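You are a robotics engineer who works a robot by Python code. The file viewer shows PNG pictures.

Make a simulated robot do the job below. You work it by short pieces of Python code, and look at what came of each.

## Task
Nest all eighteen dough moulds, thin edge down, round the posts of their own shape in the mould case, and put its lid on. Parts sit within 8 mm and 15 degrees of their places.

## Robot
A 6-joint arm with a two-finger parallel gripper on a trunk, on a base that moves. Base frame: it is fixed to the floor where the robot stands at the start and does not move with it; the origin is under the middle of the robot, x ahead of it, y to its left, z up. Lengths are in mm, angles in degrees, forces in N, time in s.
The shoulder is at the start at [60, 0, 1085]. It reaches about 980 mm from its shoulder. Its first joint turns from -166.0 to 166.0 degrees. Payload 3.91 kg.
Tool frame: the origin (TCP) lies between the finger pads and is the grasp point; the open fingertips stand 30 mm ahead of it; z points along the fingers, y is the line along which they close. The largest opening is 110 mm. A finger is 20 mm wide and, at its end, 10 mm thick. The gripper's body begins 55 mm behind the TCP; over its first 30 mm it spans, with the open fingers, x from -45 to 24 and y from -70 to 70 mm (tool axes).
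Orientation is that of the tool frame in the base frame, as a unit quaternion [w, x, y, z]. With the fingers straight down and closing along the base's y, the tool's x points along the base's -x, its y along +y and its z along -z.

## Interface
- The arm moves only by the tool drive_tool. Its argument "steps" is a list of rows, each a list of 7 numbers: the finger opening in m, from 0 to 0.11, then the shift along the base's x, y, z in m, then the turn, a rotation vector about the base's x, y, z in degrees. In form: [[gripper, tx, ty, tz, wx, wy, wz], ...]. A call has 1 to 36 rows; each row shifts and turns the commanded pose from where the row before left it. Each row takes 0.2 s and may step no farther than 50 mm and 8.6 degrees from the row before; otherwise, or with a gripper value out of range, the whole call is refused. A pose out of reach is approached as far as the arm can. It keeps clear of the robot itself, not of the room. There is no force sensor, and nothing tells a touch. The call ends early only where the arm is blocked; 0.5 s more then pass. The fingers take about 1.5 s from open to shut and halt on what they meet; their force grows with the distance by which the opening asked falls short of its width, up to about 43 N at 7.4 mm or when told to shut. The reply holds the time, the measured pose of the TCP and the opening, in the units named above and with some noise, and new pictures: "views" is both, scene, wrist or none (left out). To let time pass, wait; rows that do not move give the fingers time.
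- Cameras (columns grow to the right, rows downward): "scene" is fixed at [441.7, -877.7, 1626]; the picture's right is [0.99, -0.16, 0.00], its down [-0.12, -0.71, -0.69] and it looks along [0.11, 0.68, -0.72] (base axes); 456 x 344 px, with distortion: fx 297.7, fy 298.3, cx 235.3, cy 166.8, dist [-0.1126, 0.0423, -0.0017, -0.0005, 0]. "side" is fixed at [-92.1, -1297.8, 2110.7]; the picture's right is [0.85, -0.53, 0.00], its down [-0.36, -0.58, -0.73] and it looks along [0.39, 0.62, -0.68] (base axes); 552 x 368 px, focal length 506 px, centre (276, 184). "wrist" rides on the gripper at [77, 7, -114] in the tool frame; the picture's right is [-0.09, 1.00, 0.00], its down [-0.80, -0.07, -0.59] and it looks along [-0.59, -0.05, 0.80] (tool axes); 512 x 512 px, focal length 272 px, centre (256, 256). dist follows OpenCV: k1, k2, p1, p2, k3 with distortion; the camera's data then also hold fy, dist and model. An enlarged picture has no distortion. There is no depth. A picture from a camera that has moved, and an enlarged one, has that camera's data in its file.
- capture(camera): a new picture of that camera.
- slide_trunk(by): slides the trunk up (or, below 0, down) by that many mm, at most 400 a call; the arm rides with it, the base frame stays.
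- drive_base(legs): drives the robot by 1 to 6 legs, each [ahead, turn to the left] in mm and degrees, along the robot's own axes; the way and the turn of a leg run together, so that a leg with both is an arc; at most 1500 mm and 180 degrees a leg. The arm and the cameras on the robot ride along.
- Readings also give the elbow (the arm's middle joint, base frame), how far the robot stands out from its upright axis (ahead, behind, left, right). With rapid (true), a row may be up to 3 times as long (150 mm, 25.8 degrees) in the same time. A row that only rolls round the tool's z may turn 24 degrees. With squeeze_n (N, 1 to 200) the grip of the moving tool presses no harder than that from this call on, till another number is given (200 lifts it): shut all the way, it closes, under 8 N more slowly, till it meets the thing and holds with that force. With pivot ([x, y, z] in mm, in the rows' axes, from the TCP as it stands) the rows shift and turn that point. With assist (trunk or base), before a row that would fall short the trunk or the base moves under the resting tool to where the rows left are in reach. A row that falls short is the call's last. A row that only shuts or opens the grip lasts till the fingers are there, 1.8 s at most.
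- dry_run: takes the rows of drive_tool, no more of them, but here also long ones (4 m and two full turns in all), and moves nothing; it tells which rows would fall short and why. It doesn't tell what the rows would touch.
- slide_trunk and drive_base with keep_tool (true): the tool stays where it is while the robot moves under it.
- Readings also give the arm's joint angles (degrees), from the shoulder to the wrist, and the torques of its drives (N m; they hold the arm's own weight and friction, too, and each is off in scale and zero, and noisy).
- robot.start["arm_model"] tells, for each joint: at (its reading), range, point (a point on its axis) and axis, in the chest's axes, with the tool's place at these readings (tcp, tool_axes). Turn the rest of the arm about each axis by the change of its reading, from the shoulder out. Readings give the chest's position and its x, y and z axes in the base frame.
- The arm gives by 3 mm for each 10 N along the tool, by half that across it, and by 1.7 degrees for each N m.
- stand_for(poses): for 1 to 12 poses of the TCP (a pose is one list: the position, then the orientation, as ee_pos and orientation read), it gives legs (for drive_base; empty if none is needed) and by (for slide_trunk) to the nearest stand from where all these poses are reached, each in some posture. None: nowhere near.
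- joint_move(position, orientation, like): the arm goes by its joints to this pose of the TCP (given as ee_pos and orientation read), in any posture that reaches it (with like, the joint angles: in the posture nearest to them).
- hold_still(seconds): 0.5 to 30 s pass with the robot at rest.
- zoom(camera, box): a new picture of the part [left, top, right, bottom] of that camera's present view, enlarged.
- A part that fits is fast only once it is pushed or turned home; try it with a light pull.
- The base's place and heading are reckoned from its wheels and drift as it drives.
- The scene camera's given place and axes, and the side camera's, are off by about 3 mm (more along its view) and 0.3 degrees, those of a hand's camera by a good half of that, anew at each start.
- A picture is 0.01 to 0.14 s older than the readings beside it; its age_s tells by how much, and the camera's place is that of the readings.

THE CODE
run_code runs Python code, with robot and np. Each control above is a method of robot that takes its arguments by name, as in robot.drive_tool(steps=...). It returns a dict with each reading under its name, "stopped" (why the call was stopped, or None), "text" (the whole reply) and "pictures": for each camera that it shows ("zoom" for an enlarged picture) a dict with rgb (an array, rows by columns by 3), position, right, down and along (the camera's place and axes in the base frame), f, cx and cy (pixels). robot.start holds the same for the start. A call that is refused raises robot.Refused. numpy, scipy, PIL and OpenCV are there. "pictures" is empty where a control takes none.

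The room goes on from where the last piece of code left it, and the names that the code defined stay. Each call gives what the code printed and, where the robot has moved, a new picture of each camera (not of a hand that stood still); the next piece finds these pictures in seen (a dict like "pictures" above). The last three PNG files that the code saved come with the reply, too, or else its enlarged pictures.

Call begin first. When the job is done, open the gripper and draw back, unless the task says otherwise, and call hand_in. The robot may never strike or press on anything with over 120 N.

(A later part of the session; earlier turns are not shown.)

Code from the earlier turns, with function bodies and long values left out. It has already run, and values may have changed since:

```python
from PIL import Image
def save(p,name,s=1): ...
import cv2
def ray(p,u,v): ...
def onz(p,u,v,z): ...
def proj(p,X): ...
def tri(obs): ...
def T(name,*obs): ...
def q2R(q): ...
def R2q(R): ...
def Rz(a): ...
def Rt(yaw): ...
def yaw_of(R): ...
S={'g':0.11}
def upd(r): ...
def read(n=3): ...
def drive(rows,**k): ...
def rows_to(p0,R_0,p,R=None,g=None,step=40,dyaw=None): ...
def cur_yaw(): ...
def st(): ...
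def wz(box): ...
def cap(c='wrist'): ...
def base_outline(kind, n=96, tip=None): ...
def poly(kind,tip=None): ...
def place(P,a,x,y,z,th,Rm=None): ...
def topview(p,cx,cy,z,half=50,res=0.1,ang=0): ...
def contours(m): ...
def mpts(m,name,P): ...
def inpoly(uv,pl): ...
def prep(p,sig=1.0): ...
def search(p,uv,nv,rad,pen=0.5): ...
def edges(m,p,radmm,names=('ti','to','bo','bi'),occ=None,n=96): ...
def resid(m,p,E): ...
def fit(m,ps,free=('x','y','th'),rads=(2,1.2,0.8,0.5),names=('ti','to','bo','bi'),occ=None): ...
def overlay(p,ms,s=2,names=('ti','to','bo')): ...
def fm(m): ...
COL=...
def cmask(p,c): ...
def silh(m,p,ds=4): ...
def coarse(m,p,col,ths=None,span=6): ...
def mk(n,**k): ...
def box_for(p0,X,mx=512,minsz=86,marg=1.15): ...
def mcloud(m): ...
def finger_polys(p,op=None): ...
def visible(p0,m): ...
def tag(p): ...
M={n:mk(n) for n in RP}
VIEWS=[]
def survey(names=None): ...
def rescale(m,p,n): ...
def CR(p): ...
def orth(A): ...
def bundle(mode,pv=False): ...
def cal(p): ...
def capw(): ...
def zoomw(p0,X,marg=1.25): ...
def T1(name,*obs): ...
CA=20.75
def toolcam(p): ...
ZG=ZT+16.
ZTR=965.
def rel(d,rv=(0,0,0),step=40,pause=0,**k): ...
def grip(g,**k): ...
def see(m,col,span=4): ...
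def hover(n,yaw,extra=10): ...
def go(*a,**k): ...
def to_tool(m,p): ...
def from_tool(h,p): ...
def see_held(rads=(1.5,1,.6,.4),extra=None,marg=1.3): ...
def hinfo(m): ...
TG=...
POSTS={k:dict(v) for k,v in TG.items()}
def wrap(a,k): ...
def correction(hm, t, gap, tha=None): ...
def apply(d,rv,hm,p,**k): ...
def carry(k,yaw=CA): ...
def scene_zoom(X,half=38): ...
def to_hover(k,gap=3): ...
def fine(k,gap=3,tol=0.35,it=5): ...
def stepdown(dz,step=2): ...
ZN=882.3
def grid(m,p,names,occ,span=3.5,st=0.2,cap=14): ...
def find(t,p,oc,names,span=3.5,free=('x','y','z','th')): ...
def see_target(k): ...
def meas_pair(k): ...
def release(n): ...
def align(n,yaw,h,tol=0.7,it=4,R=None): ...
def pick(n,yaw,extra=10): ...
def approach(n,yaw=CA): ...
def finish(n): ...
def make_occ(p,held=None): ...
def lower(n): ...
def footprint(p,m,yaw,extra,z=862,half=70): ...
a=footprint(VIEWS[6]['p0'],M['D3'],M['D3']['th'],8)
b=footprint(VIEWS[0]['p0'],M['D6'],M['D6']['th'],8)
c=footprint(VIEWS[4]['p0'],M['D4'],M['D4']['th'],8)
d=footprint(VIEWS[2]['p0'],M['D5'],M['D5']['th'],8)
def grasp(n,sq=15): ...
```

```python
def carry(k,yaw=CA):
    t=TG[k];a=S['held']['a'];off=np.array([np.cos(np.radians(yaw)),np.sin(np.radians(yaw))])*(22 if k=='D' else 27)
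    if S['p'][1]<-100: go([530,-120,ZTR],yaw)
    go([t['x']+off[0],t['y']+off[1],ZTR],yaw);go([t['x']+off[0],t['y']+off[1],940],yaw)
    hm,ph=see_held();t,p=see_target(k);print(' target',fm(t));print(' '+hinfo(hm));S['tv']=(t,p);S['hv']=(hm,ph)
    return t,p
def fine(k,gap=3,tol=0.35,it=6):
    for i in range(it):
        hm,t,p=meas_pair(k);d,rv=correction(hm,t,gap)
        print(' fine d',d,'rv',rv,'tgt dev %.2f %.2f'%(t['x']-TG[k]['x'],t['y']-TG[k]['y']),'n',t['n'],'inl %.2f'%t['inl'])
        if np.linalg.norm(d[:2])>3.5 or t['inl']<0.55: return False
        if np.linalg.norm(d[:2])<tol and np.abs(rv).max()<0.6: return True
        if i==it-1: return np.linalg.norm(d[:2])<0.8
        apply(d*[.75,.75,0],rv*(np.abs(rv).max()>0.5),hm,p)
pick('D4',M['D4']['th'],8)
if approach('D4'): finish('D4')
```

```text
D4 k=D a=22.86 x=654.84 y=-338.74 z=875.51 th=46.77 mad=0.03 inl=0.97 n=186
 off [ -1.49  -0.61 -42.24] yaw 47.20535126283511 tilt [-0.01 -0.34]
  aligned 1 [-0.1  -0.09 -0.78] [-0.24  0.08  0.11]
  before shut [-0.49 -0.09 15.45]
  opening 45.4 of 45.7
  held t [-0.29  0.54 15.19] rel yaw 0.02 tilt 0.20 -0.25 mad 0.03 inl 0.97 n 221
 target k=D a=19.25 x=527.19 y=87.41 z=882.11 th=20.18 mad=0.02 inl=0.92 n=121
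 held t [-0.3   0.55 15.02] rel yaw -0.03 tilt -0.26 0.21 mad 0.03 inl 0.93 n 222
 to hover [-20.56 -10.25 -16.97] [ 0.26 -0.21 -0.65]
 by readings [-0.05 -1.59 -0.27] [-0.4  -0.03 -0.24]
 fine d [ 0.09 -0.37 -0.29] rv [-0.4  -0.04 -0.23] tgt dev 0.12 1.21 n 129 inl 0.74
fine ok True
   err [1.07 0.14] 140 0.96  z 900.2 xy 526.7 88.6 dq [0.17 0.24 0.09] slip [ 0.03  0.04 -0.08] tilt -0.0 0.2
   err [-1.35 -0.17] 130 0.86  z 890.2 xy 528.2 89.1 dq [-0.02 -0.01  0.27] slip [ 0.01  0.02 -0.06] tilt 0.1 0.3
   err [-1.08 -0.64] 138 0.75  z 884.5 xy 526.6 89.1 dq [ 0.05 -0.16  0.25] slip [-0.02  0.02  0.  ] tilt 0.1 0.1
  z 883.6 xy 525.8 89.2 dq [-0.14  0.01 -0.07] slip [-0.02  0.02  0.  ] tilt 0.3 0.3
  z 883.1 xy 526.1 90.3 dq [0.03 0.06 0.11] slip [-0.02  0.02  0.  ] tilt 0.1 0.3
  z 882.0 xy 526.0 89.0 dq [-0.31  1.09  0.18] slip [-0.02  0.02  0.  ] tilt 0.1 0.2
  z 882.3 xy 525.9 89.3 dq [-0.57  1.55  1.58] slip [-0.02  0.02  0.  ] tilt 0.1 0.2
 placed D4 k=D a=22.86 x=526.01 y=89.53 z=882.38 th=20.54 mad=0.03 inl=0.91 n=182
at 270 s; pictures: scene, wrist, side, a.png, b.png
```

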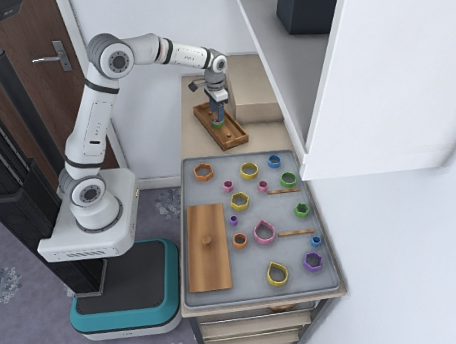

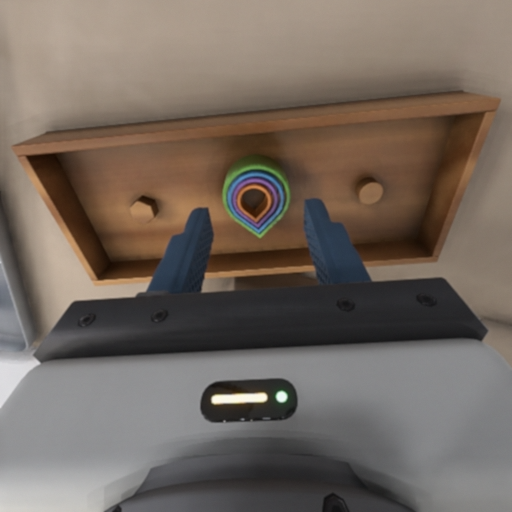

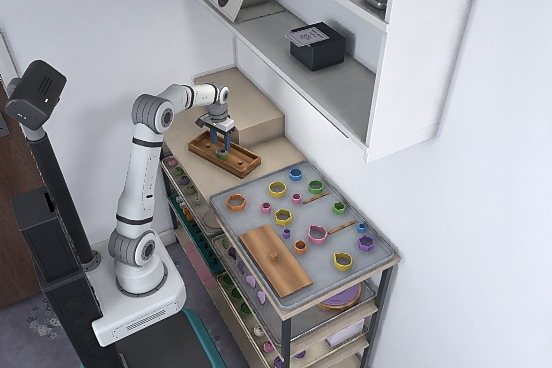

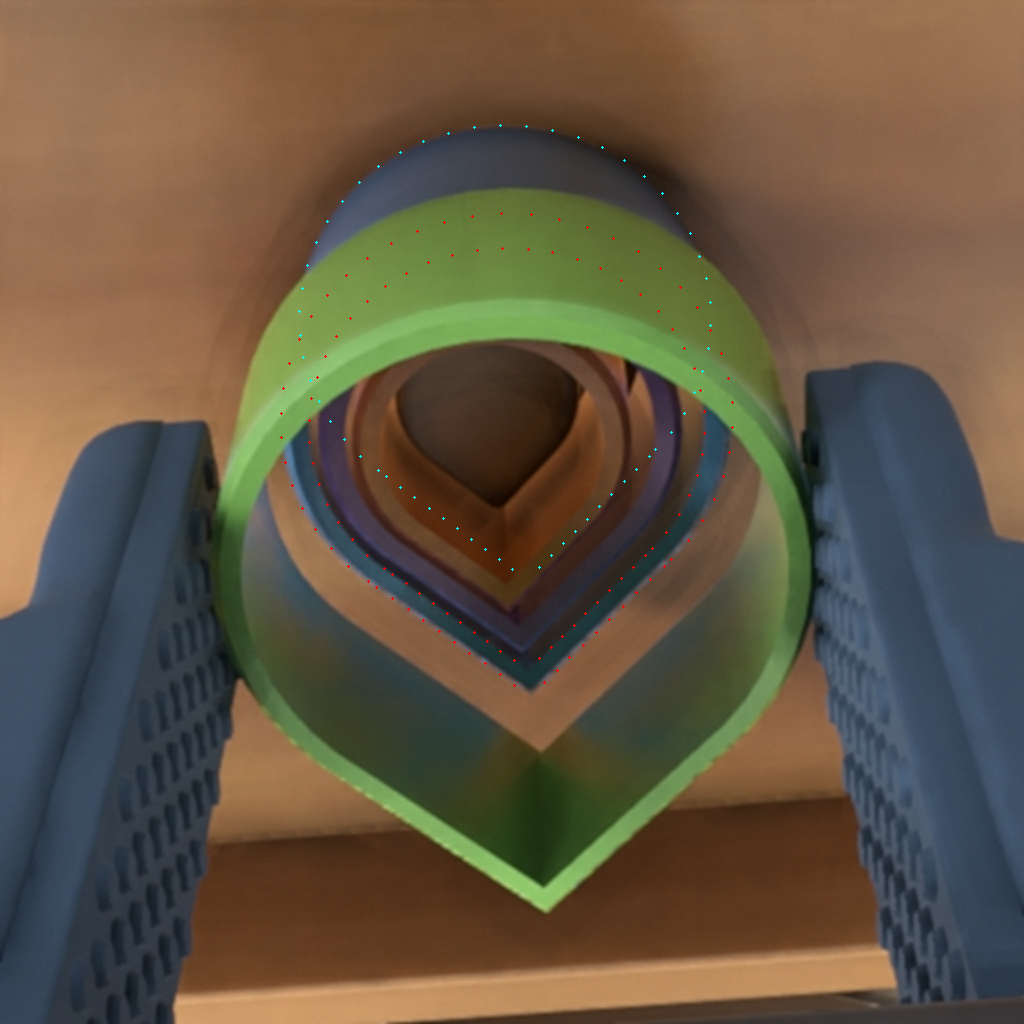

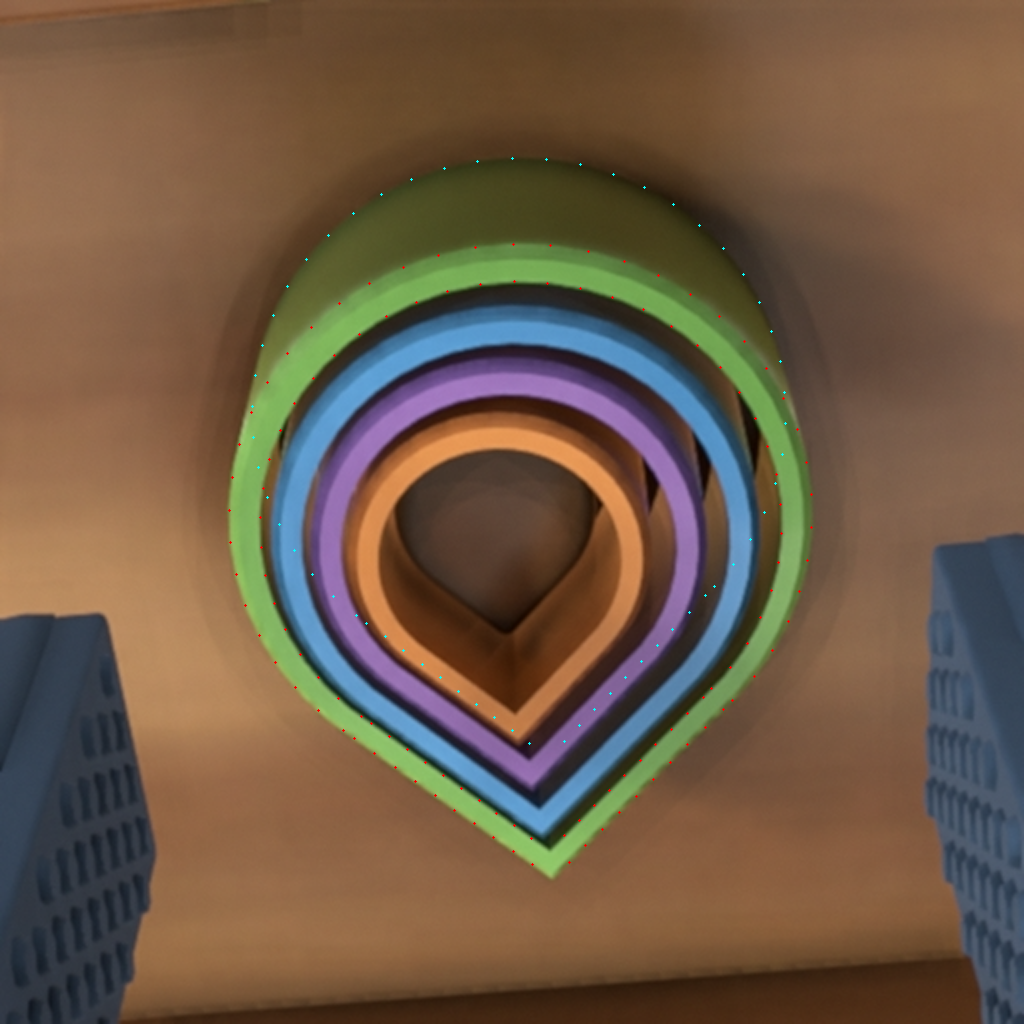

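```python
_mp=meas_pair
def meas_pair(k):
    hm,t,p=_mp(k)
    if not t.get('post'):
        v=np.array([POSTS[k]['x']-t['x'],POSTS[k]['y']-t['y']]);v=v*min(0.3,0.45/max(np.linalg.norm(v),1e-6));t={**t,'x':t['x']+v[0],'y':t['y']+v[1]}
    return hm,t,p
pick('D5',M['D5']['th'],8)
if approach('D5'): finish('D5')
```

```text
D5 k=D a=26.47 x=608.03 y=-570.36 z=874.96 th=106.89 mad=0.03 inl=0.99 n=187
 off [ -1.29   0.29 -40.72] yaw 106.90737280607303 tilt [-0.14  0.07]
  aligned 0 [-0.67 -0.04  0.28] [-0.07 -0.14 -0.16]
  before shut [-0.88  1.66 15.3 ]
  opening 52.2 of 52.9
  held t [-0.54  0.49 15.24] rel yaw 0.11 tilt 0.15 0.07 mad 0.03 inl 0.97 n 206
 target k=D a=22.86 x=526.87 y=88.08 z=881.97 th=20.47 mad=0.02 inl=0.96 n=140
 held t [-0.6   0.48 15.08] rel yaw 0.06 tilt 0.45 0.01 mad 0.03 inl 0.95 n 205
 to hover [-22.21 -11.1  -18.02] [-0.45 -0.01 -0.28]
 by readings [ 1.96 -0.81  0.31] [-0.05  0.08  0.01]
 fine d [ 0.91 -0.57  0.31] rv [-0.07  0.09  0.01] tgt dev -1.06 0.23 n 135 inl 0.67
 fine d [-0.33 -0.54  0.88] rv [-0.03  0.08  0.1 ] tgt dev -1.02 0.37 n 133 inl 0.68
 fine d [0.17 0.55 0.29] rv [-0.03  0.1   0.23] tgt dev -0.36 0.14 n 138 inl 0.90
 fine d [0.18 0.55 0.3 ] rv [-0.03  0.09  0.24] tgt dev -0.37 0.13 n 137 inl 0.91
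 fine d [ 0.04 -0.48  0.12] rv [0.02 0.11 0.15] tgt dev 0.08 0.09 n 136 inl 0.81
fine ok True
   err [-0.31 -0.67] 140 0.99  z 900.9 xy 526.7 89.8 dq [ 0.17 -0.03 -0.03] slip [0.01 0.01 0.01] tilt 0.0 -0.2
   err [0.56 0.09] 142 0.94  z 890.8 xy 526.3 88.1 dq [ 0.32 -0.23  0.17] slip [-0.   -0.01 -0.01] tilt -0.0 0.1
   err [-0.4  -0.23] 156 0.92  z 883.9 xy 526.4 88.9 dq [ 0.23 -0.37  0.  ] slip [-0.07  0.01  0.14] tilt -0.2 0.0
  z 882.2 xy 525.6 88.5 dq [-0.07  0.35  0.06] slip [-0.07  0.01  0.14] tilt -0.0 0.1
  z 881.5 xy 524.8 88.5 dq [-0.14  1.07  0.87] slip [-0.07  0.01  0.14] tilt -0.2 0.1
 placed D5 k=D a=26.47 x=526.27 y=88.36 z=881.68 th=20.20 mad=0.04 inl=0.97 n=179
at 310 s; pictures: scene, wrist, side, a.png, b.png
```

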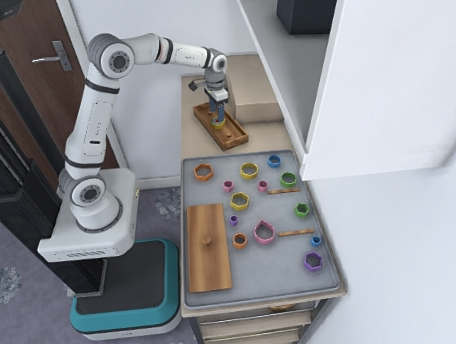

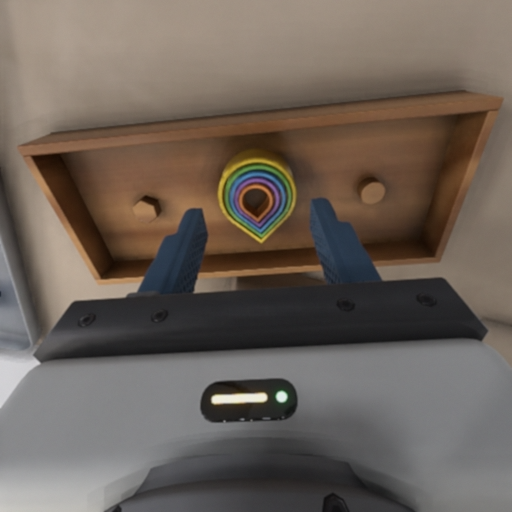

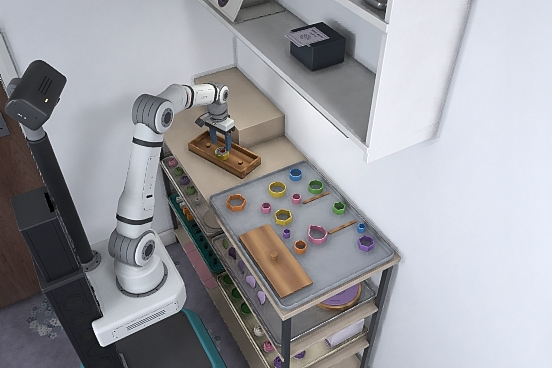

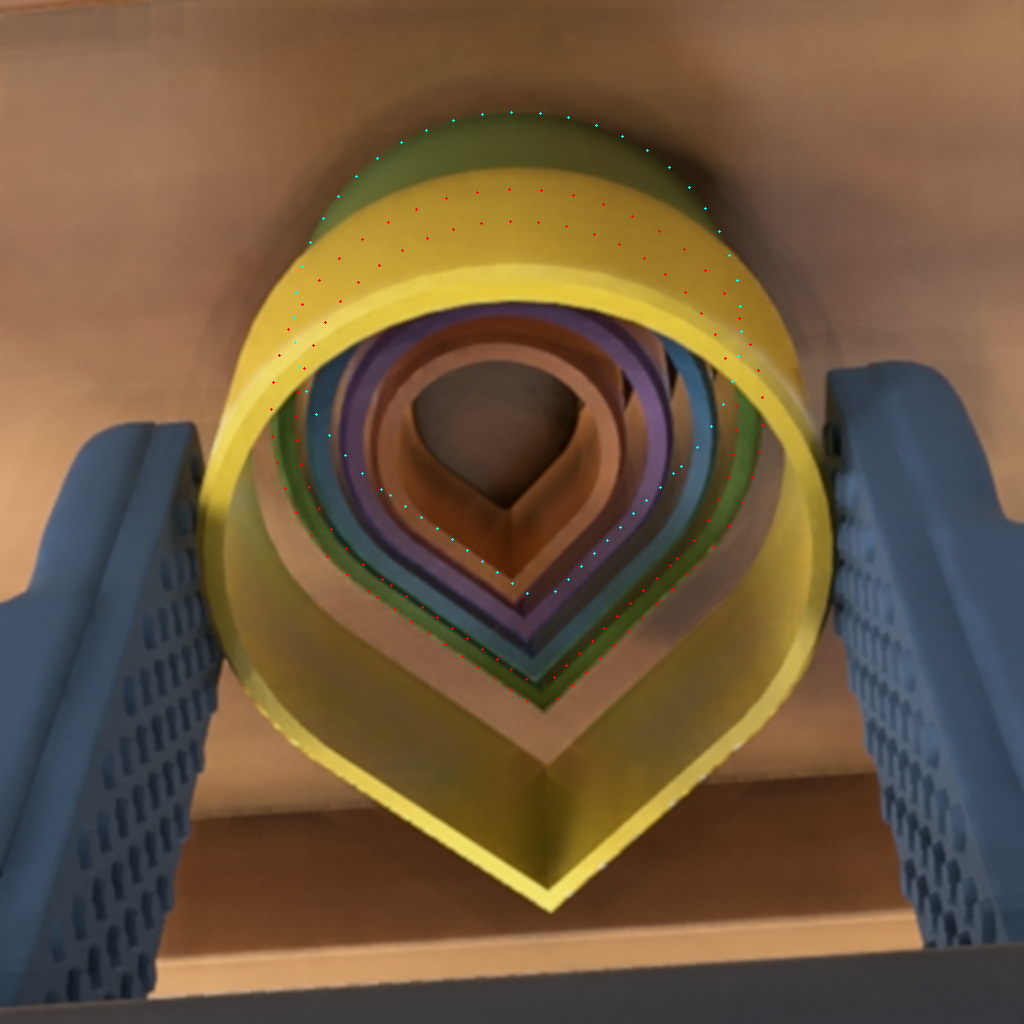

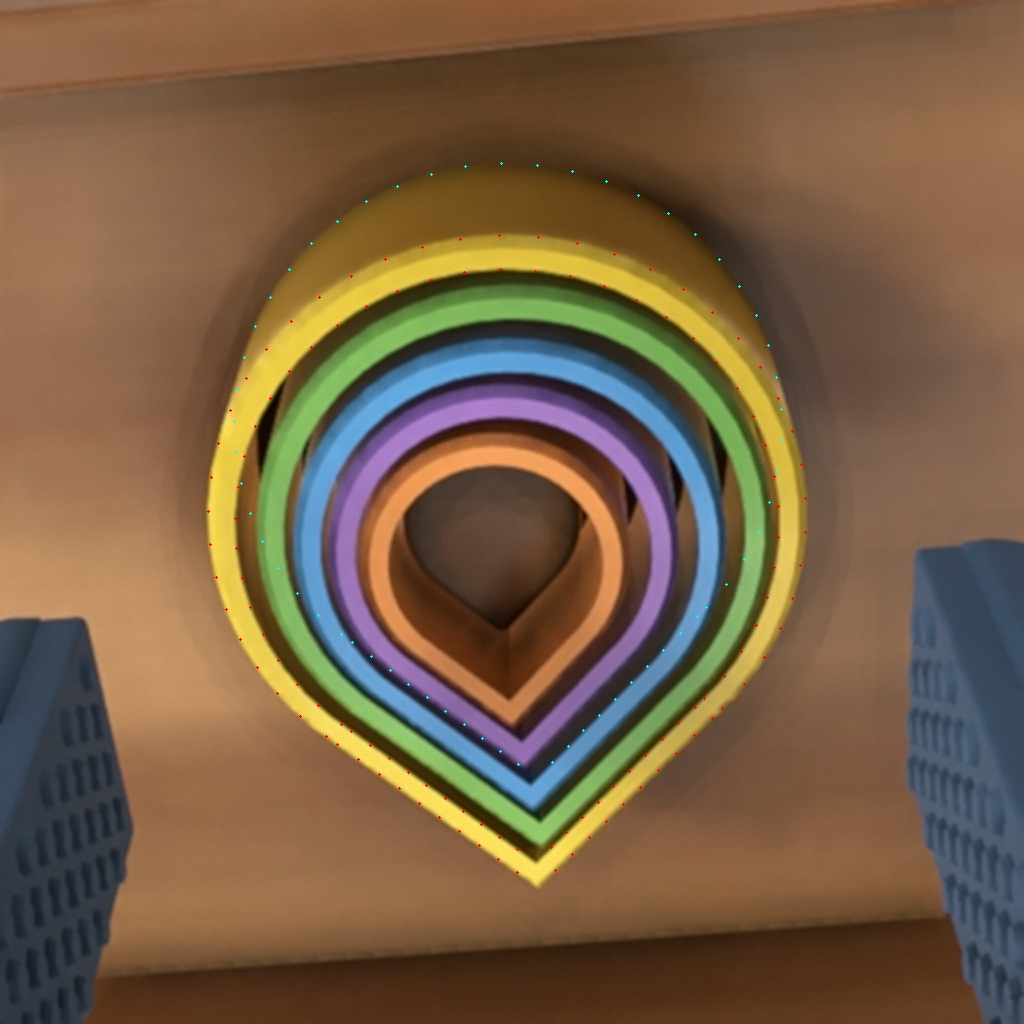

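```python
S['gh']=18.5
pick('D6',M['D6']['th'],8)
S['gh']=16
if approach('D6'): finish('D6')
```

```text
D6 k=D a=30.08 x=601.46 y=-437.60 z=875.91 th=90.06 mad=0.03 inl=0.99 n=183
 off [ -0.73  -0.25 -41.04] yaw 90.16046956793478 tilt [-0.22  0.11]
  aligned 3 [-0.62  0.29 -0.38] [ 0.01 -0.2  -0.14]
  before shut [-0.47  0.22 18.23]
  opening 59.6 of 60.2
  held t [-0.38  0.55 18.58] rel yaw -0.06 tilt 0.19 -0.02 mad 0.03 inl 0.97 n 204
 target k=D a=26.47 x=525.38 y=88.99 z=881.14 th=20.31 mad=0.03 inl=0.95 n=154
 held t [-0.41  0.57 18.4 ] rel yaw -0.03 tilt -0.55 0.26 mad 0.03 inl 0.96 n 202
 to hover [-20.65  -8.41 -16.12] [ 0.55 -0.26 -0.55]
 by readings [-0.59  0.33 -0.83] [-0.31  0.69 -0.19]
 fine d [ 0.62 -0.05 -0.83] rv [-0.33  0.67 -0.14] tgt dev 1.20 -0.39 n 140 inl 0.72
 fine d [ 0.66 -0.04 -0.82] rv [ 0.1   0.1  -0.11] tgt dev 1.71 -0.65 n 144 inl 0.71
 fine d [ 0.6  -0.04 -0.82] rv [ 0.11  0.11 -0.11] tgt dev 1.65 -0.65 n 141 inl 0.73
 fine d [ 0.63 -0.03 -0.82] rv [ 0.1   0.09 -0.11] tgt dev 1.68 -0.65 n 142 inl 0.74
 fine d [-0.62  0.06 -1.24] rv [ 0.1   0.13 -0.07] tgt dev 1.17 -0.61 n 142 inl 0.78
 fine d [ 0.02 -0.23 -0.46] rv [-0.05  0.15 -0.04] tgt dev 1.38 -0.62 n 138 inl 0.84
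fine ok True
   err [-0.15 -0.51] 140 0.63  z 899.5 xy 527.0 88.7 dq [ 0.05 -0.21  0.21] slip [ 0.01 -0.02 -0.01] tilt -0.0 -0.1
   err [-0.72 -0.38] 129 0.95  z 889.7 xy 526.8 88.9 dq [-0.03 -0.28  0.02] slip [ 0.03 -0.05 -0.05] tilt 0.2 0.2
   err [1.06 0.27] 159 0.7  z 885.6 xy 526.0 87.9 dq [-0.01 -0.24 -0.03] slip [-0.03 -0.05  0.1 ] tilt 0.1 -0.0
  z 883.7 xy 526.3 87.2 dq [-0.02  0.07  0.14] slip [-0.03 -0.05  0.1 ] tilt 0.1 -0.0
  z 882.6 xy 526.5 87.3 dq [ 0.07  0.08 -0.03] slip [-0.03 -0.05  0.1 ] tilt 0.1 -0.1
  z 881.3 xy 526.6 88.7 dq [0.06 0.46 0.48] slip [-0.03 -0.05  0.1 ] tilt 0.1 -0.0
 placed D6 k=D a=30.08 x=525.27 y=88.65 z=881.69 th=19.80 mad=0.04 inl=0.95 n=174
at 356 s; pictures: scene, wrist, side, a.png, b.png
```

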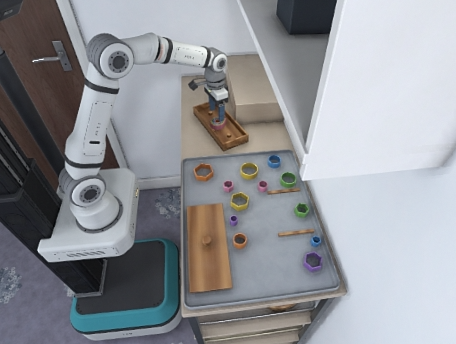

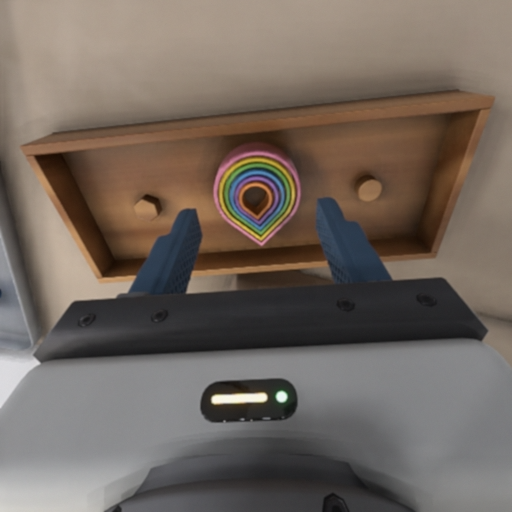

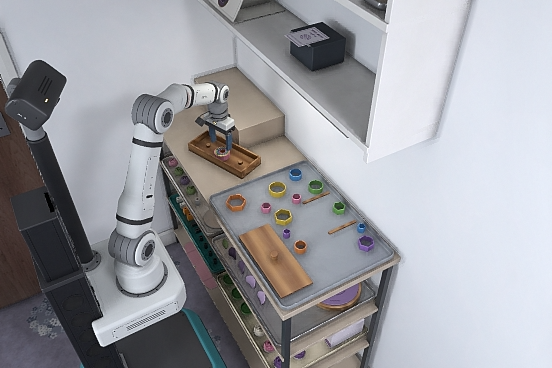

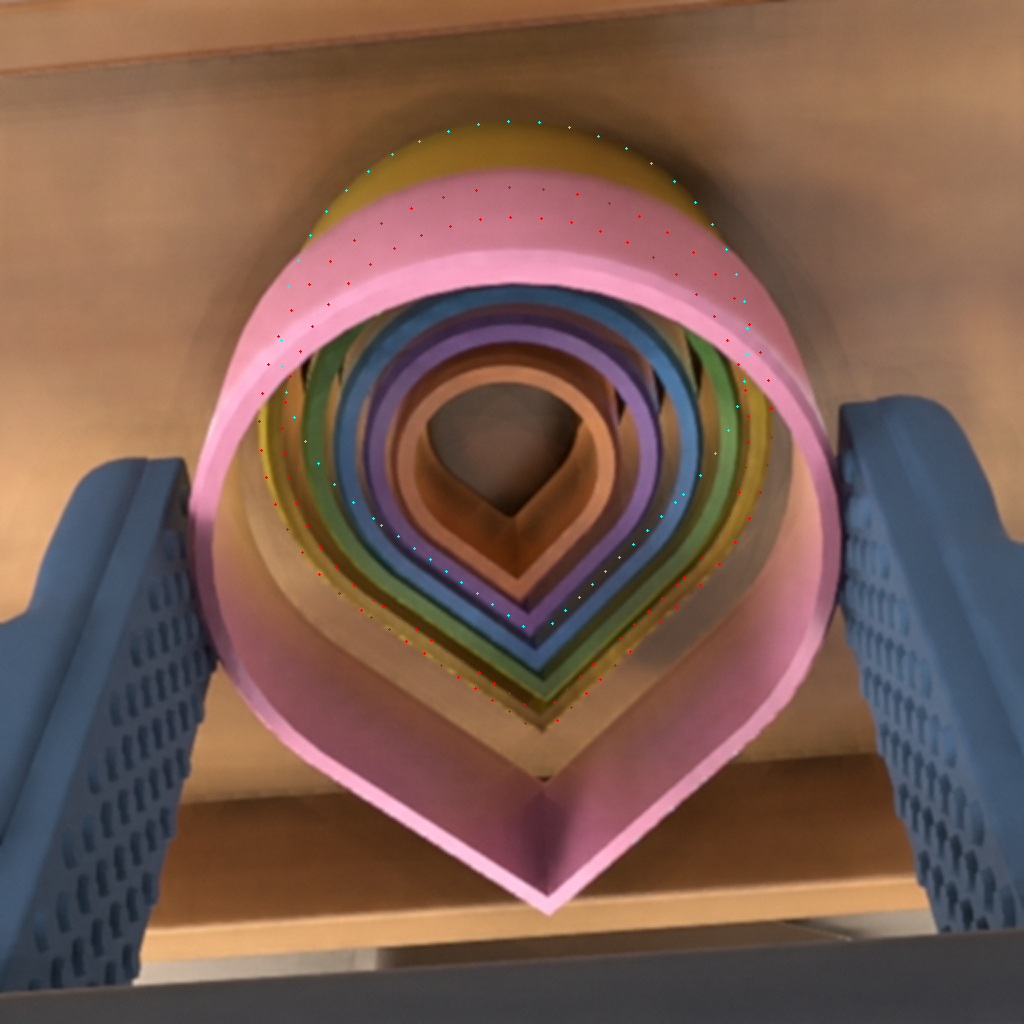

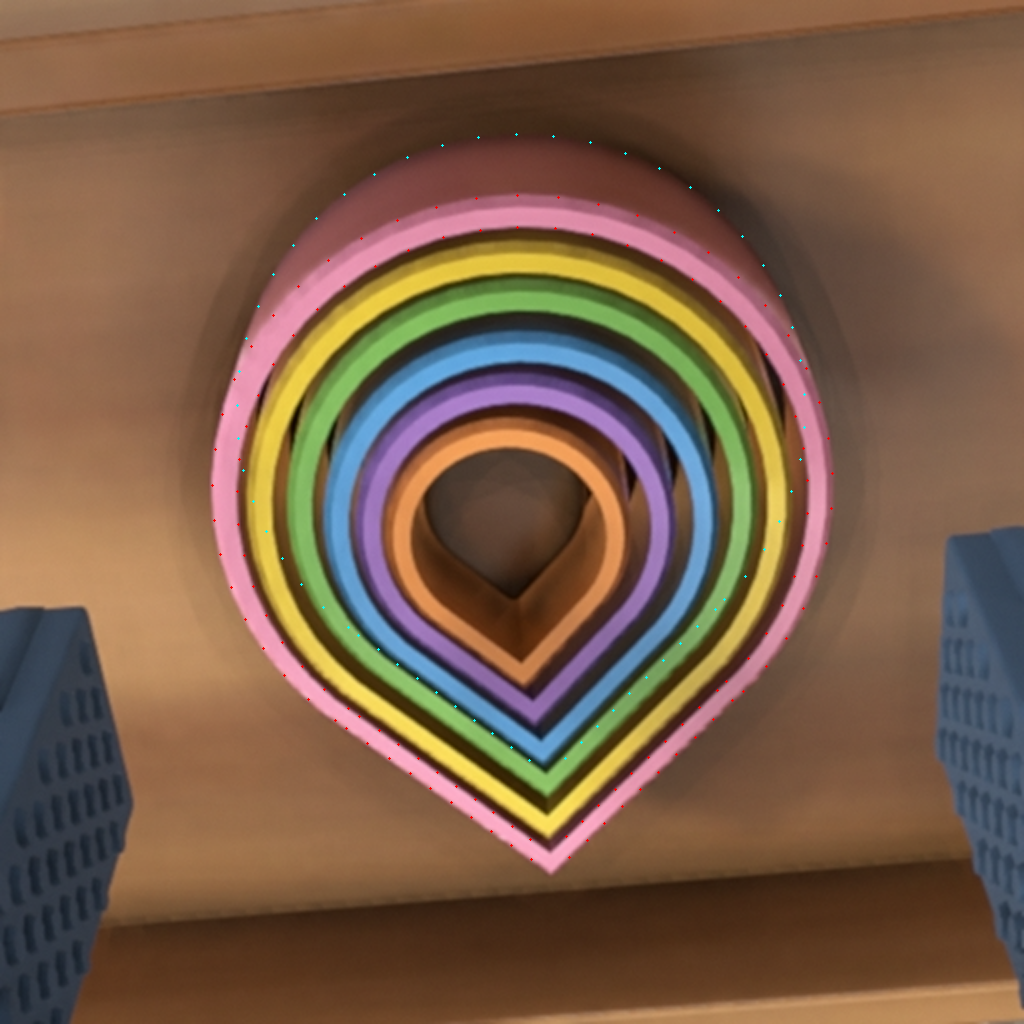

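```python
YAW={'R1':0,'R2':-30,'R3':0,'R4':0,'R5':0,'R6':20,'H1':M['H1']['th'],'H2':M['H2']['th'],'H3':M['H3']['th']-60,'H4':M['H4']['th'],'H5':M['H5']['th'],'H6':M['H6']['th']}
def fp(vi,n): return cv2.resize(footprint(VIEWS[vi]['p0'],M[n],YAW[n],8,half=90),(500,500),interpolation=cv2.INTER_AREA)
Image.fromarray(np.vstack([np.hstack([fp(0,'R1'),fp(5,'R2'),fp(0,'R3'),fp(5,'R4')]),np.hstack([fp(5,'R5'),fp(1,'R6'),fp(3,'H1'),fp(1,'H2')]),np.hstack([fp(4,'H3'),fp(3,'H4'),fp(0,'H5'),fp(6,'H6')])])).save('a.png')
Image.fromarray(np.vstack([cv2.resize(VIEWS[i]['p0']['rgb'][150:310],None,fx=3,fy=3,interpolation=cv2.INTER_CUBIC) for i in (3,4,5)])).save('b.png')
```

```text
at 356 s; pictures: a.png, b.png
```

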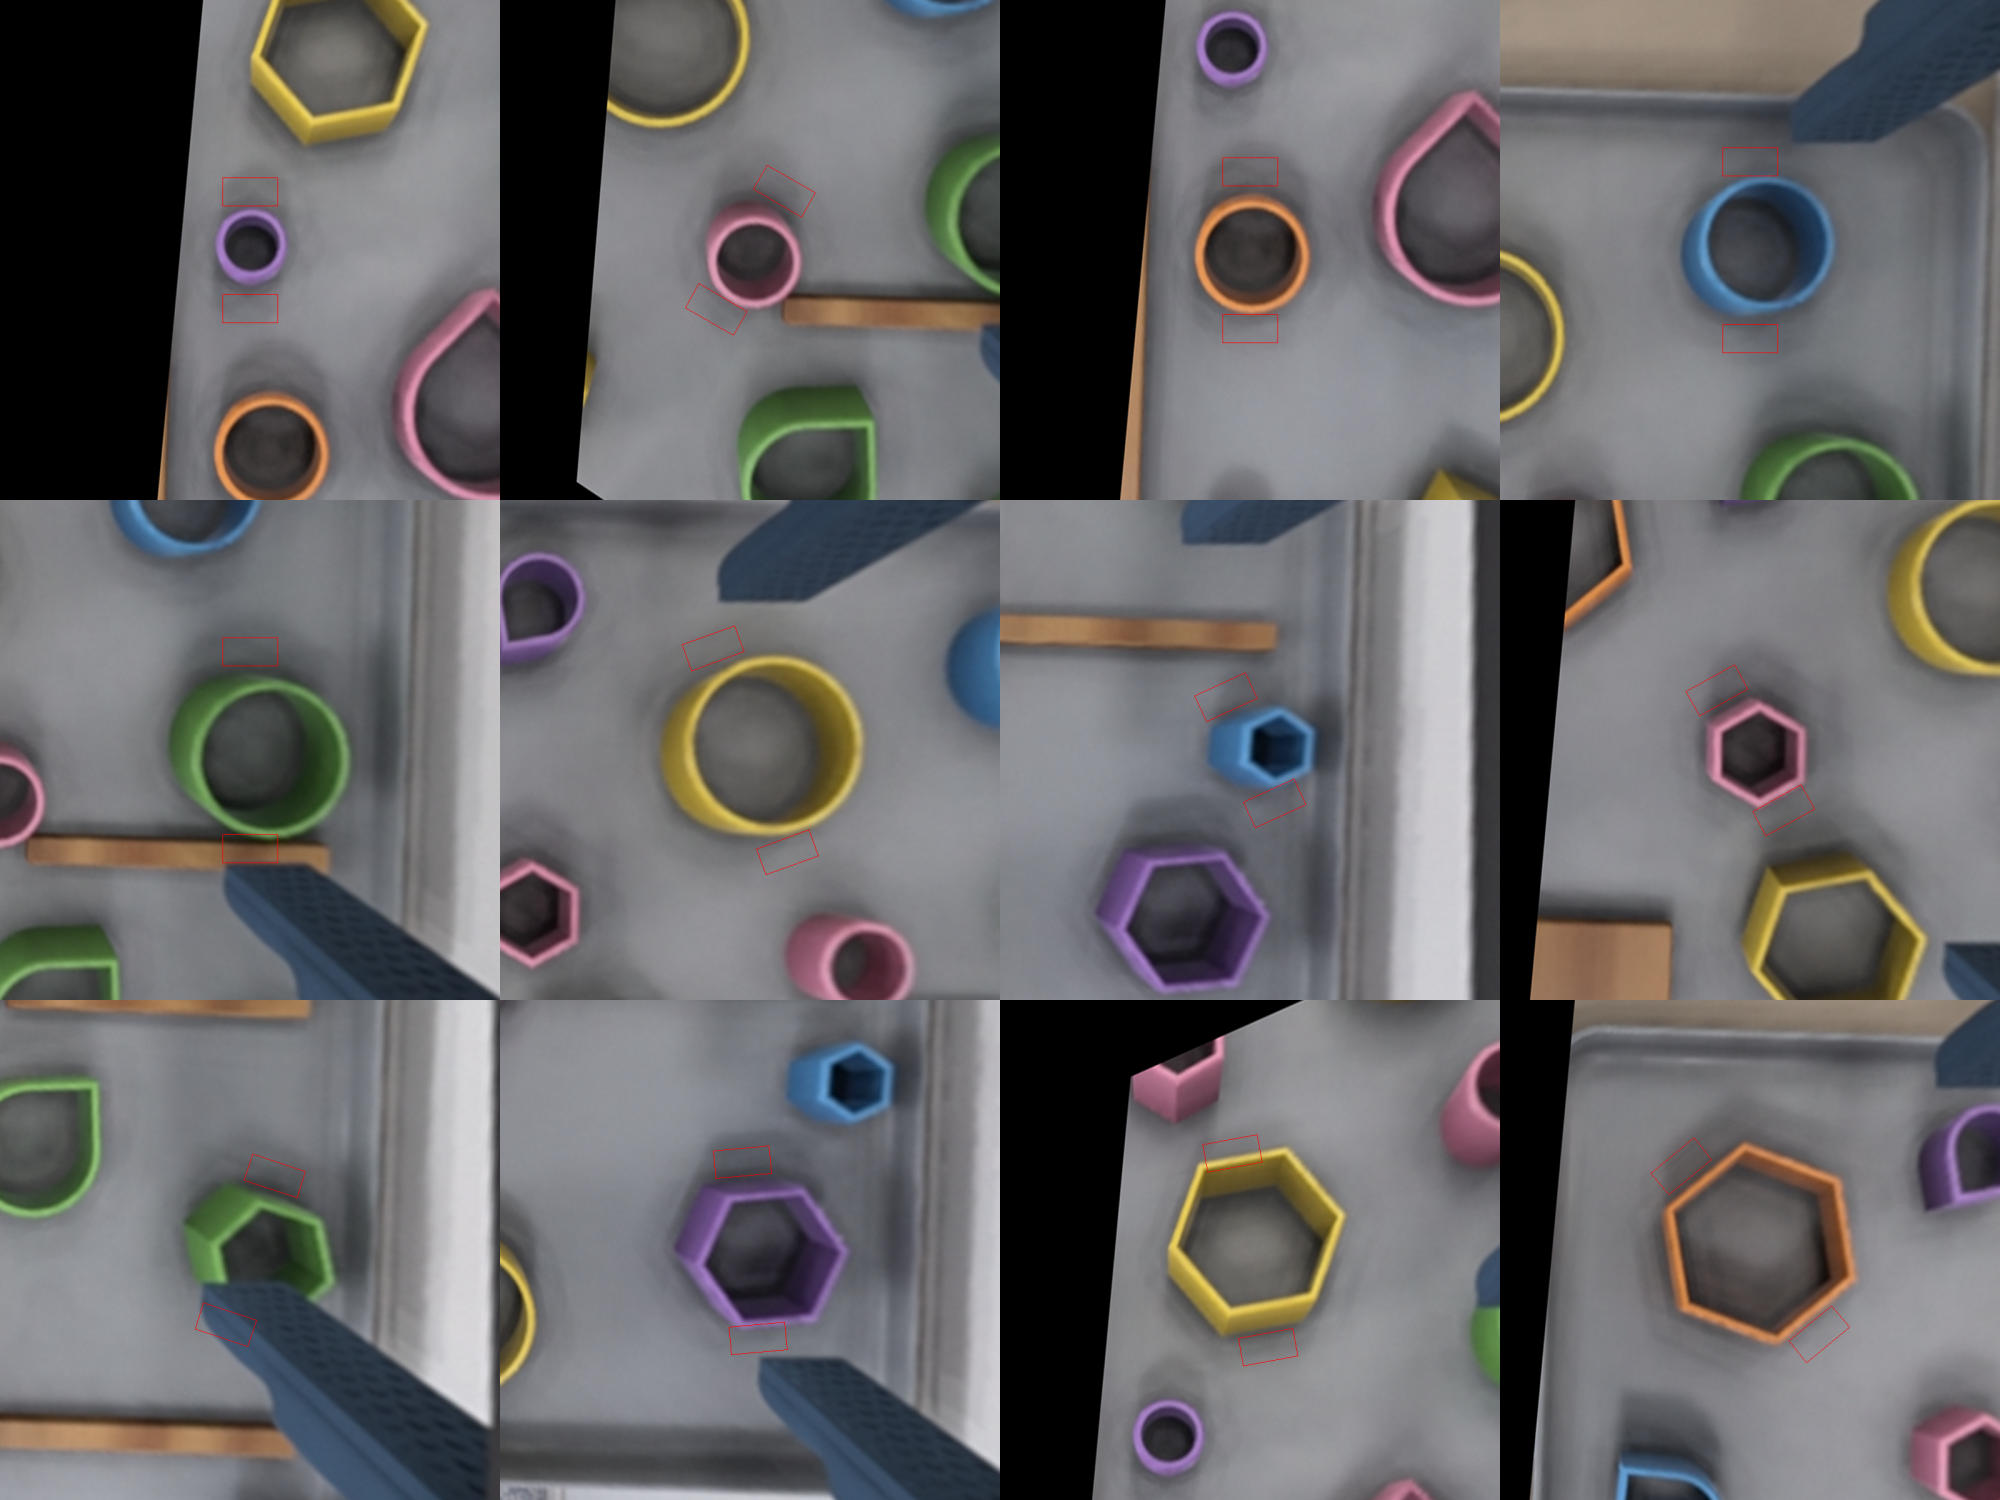

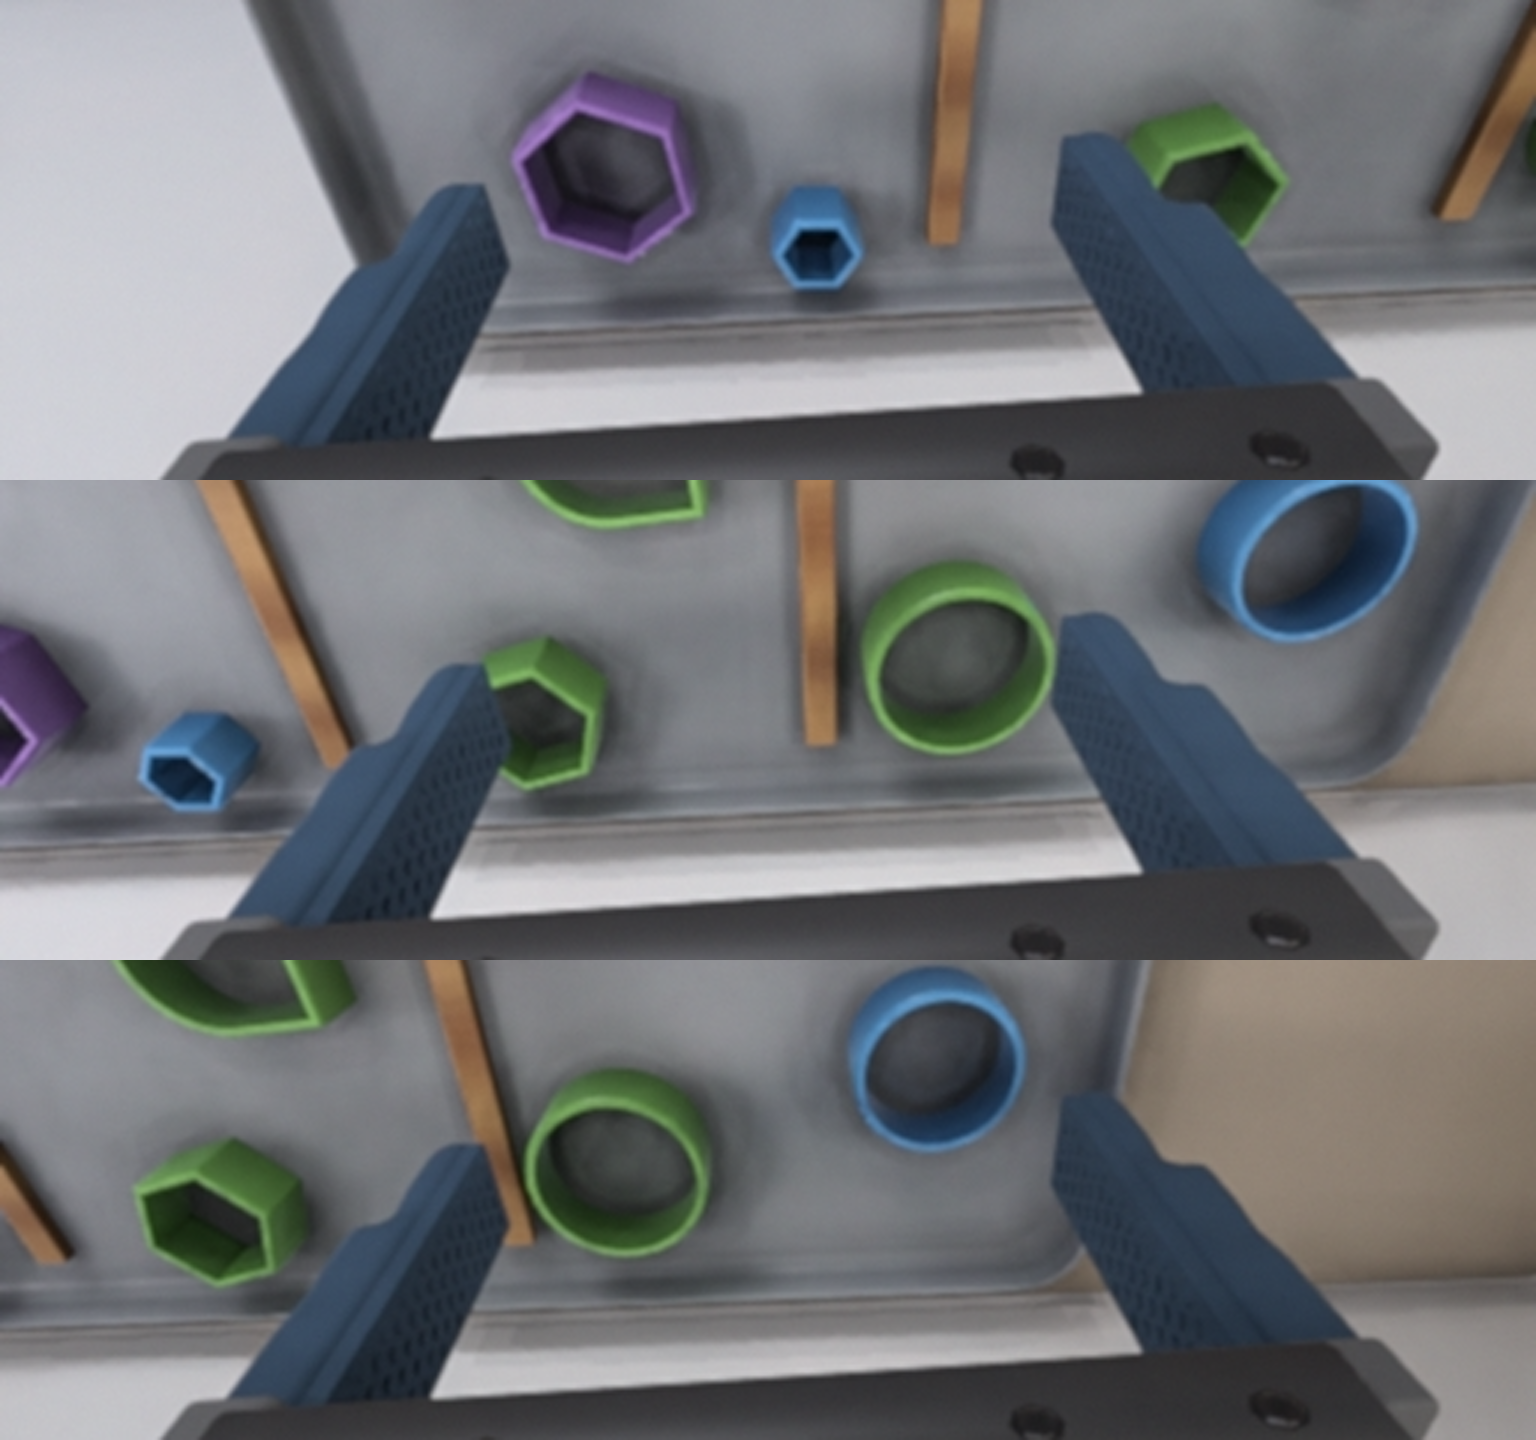

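```python
for vi,u,v in [(4,1420,787-480),(4,1530,784-480),(5,1250,1281-960),(5,1520,1276-960),(5,100,1328-960),(4,50,850-480),(3,520,345),(3,1000,320)]:
    print(onz(VIEWS[vi]['p0'],u/3,v/3+150,851))
pick('R1',0,8)
ok=approach('R1')
```

```text
[802.64 -78.16 851.  ]
[804.85 -39.87 851.  ]
[800.78 -37.   851.  ]
[806.1   57.76 851.  ]
[ 789.16 -458.67  851.  ]
[ 785.74 -577.73  851.  ]
[ 789.61 -599.35  851.  ]
[ 794.17 -426.03  851.  ]
R1 k=R a=12.03 x=521.10 y=-380.17 z=875.68 th=0.00 mad=0.02 inl=0.97 n=186
 off [  0.5   -1.34 -40.68] yaw -0.4681535333989003 tilt [0.25 0.22]
  aligned 2 [ 0.08  0.47 -0.18] [-0.22  0.21 -0.07]
  before shut [-0.17  0.94 16.43]
  opening 23.6 of 24.1
  held t [-0.74  0.55 15.78] rel yaw -0.03 tilt 0.01 -0.34 mad 0.03 inl 0.99 n 192
 target k=R a=8.42 w=0.60 c=0.60 h=10.00 bo=0.00 x=504.85 y=166.85 z=871.50 th=20.75 post=True mad=0.07 inl=1.00 n=89
 held t [-0.89  0.54 15.91] rel yaw -0.03 tilt -0.39 0.23 mad 0.03 inl 0.98 n 198
 to hover [-26.56 -10.34 -27.95] [ 0.39 -0.23  0.  ]
 by readings [-0.32 -1.1  -0.22] [-0.12  0.19  0.  ]
 fine d [ 0.71 -0.71 -0.21] rv [-0.11  0.19  0.  ] tgt dev 1.03 0.40 n 22 inl 1.00
 fine d [ 0.72 -0.69 -0.24] rv [-0.12  0.19  0.  ] tgt dev 1.04 0.42 n 22 inl 1.00
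 fine d [-0.28  0.43  0.01] rv [-0.05  0.17  0.  ] tgt dev 0.45 -0.55 n 21 inl 1.00
fine ok True
at 382 s; pictures: scene, wrist, side, a.png
```

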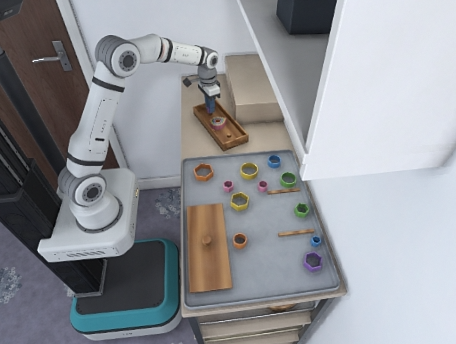

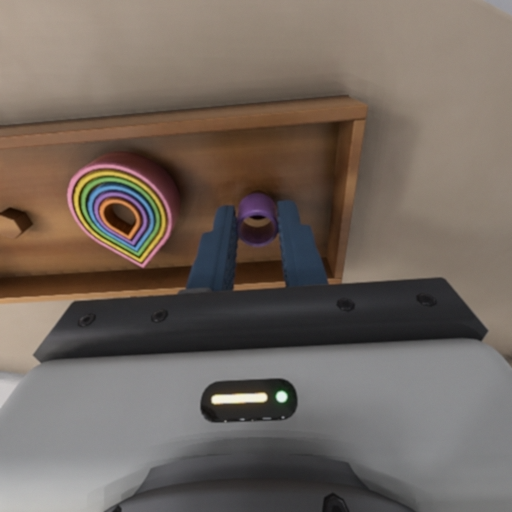

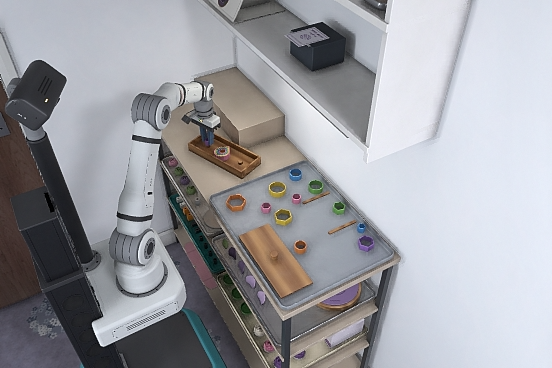

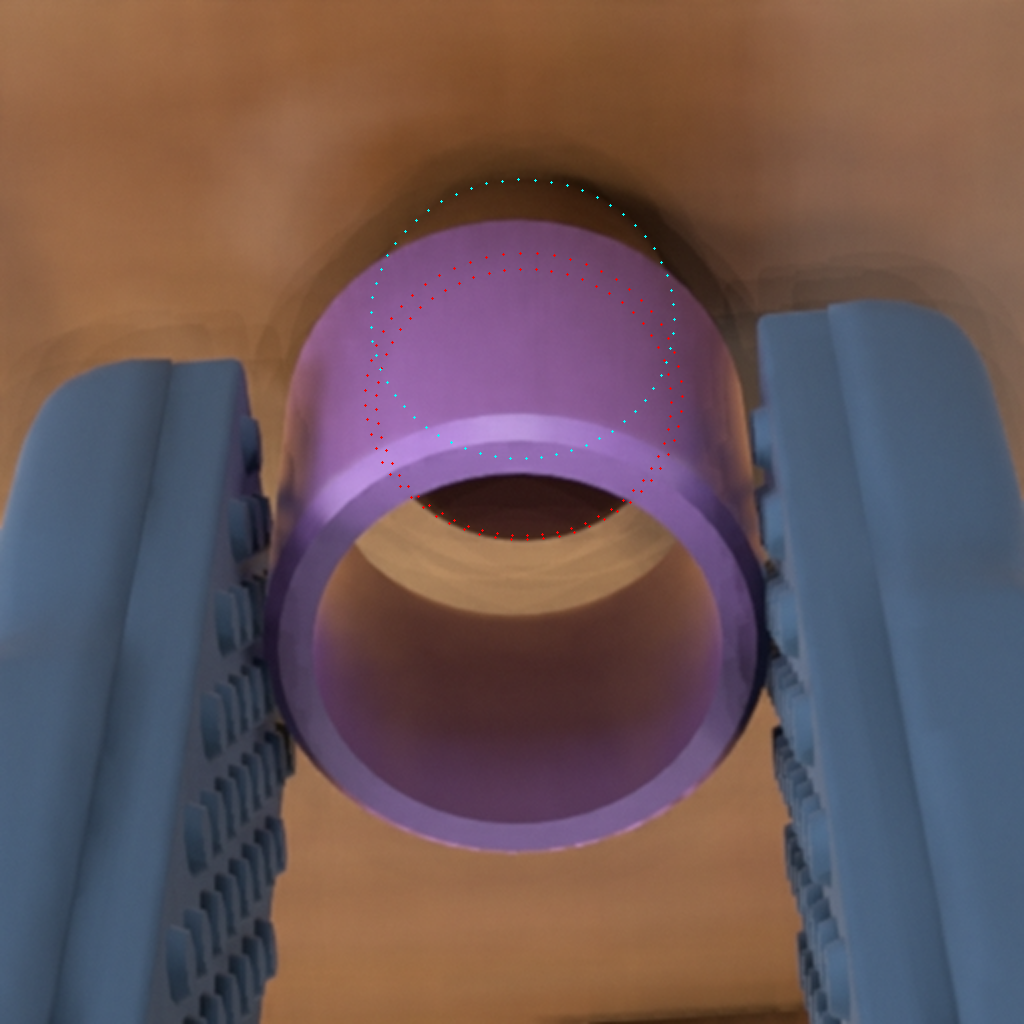

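```python
if finish('R1'):
    save(S['last'][1],'c.png',1)
    pick('R2',YAW['R2'],8)
    if approach('R2'): finish('R2')
```

```text
err [-0.42  0.14] 35 1.0  z 886.5 xy 506.9 167.4 dq [ 0.27 -0.34  0.09] slip [-0.07 -0.    0.11] tilt 0.1 0.0
   err [-0.52  0.02] 36 1.0  z 884.5 xy 505.1 167.5 dq [ 0.17 -0.23  0.1 ] slip [-0.09  0.    0.14] tilt 0.0 0.2
  z 883.9 xy 505.6 167.4 dq [-0.07  0.08 -0.06] slip [-0.09  0.    0.14] tilt 0.0 0.0
  z 882.1 xy 505.3 166.9 dq [0.08 0.36 0.23] slip [-0.09  0.    0.14] tilt 0.0 0.1
  z 882.1 xy 505.3 166.9 dq [0.   1.67 0.82] slip [-0.09  0.    0.14] tilt 0.0 0.0
 placed R1 k=R a=12.03 x=505.02 y=168.24 z=882.58 th=21.10 mad=0.02 inl=0.96 n=186
R2 k=R a=15.64 x=636.95 y=-263.45 z=876.09 th=0.00 mad=0.01 inl=0.99 n=187
 off [  0.53  -1.45 -40.61] yaw -30.271055094387386 tilt [ 0.1  -0.25]
  aligned 1 [-0.32  0.36  0.14] [-0.22  0.11 -0.24]
  before shut [-0.9  -0.31 16.17]
  opening 30.6 of 31.3
  held t [-0.41  0.58 15.44] rel yaw 29.79 tilt -0.14 -0.16 mad 0.02 inl 0.95 n 200
 target k=R a=12.03 x=505.04 y=166.86 z=881.69 th=21.10 mad=0.01 inl=0.93 n=182
 held t [-0.47  0.56 15.53] rel yaw 29.79 tilt -0.14 -0.10 mad 0.03 inl 0.95 n 204
 to hover [-24.36 -11.04 -18.34] [0.14 0.1  0.  ]
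 by readings [ 0.44 -0.2  -0.5 ] [0.14 0.15 0.  ]
 fine d [ 0.29  0.18 -0.5 ] rv [0.14 0.16 0.  ] tgt dev -0.13 0.37 n 111 inl 0.95
fine ok True
   err [ 0.61 -0.08] 119 0.9  z 899.2 xy 504.3 167.4 dq [-0.13 -0.08  0.11] slip [-0.02  0.01  0.02] tilt -0.2 -0.1
   err [0.63 0.86] 117 0.92  z 892.5 xy 504.9 166.5 dq [-0.09 -0.4   0.33] slip [-0.02  0.    0.04] tilt -0.2 -0.0
   err [-0.47 -0.8 ] 147 0.93  z 883.5 xy 505.5 168.8 dq [-0.12 -0.34  0.17] slip [-0.08  0.01  0.13] tilt -0.1 -0.1
  z 881.7 xy 504.7 168.3 dq [-0.05  0.39  0.09] slip [-0.08  0.01  0.13] tilt -0.2 -0.1
  z 881.7 xy 504.8 168.3 dq [-0.01  1.56  0.98] slip [-0.08  0.01  0.13] tilt -0.1 -0.1
 placed R2 k=R a=15.64 x=504.51 y=167.48 z=881.63 th=50.57 mad=0.01 inl=0.90 n=186
at 433 s; pictures: scene, wrist, side, c.png, a.png, b.png
```

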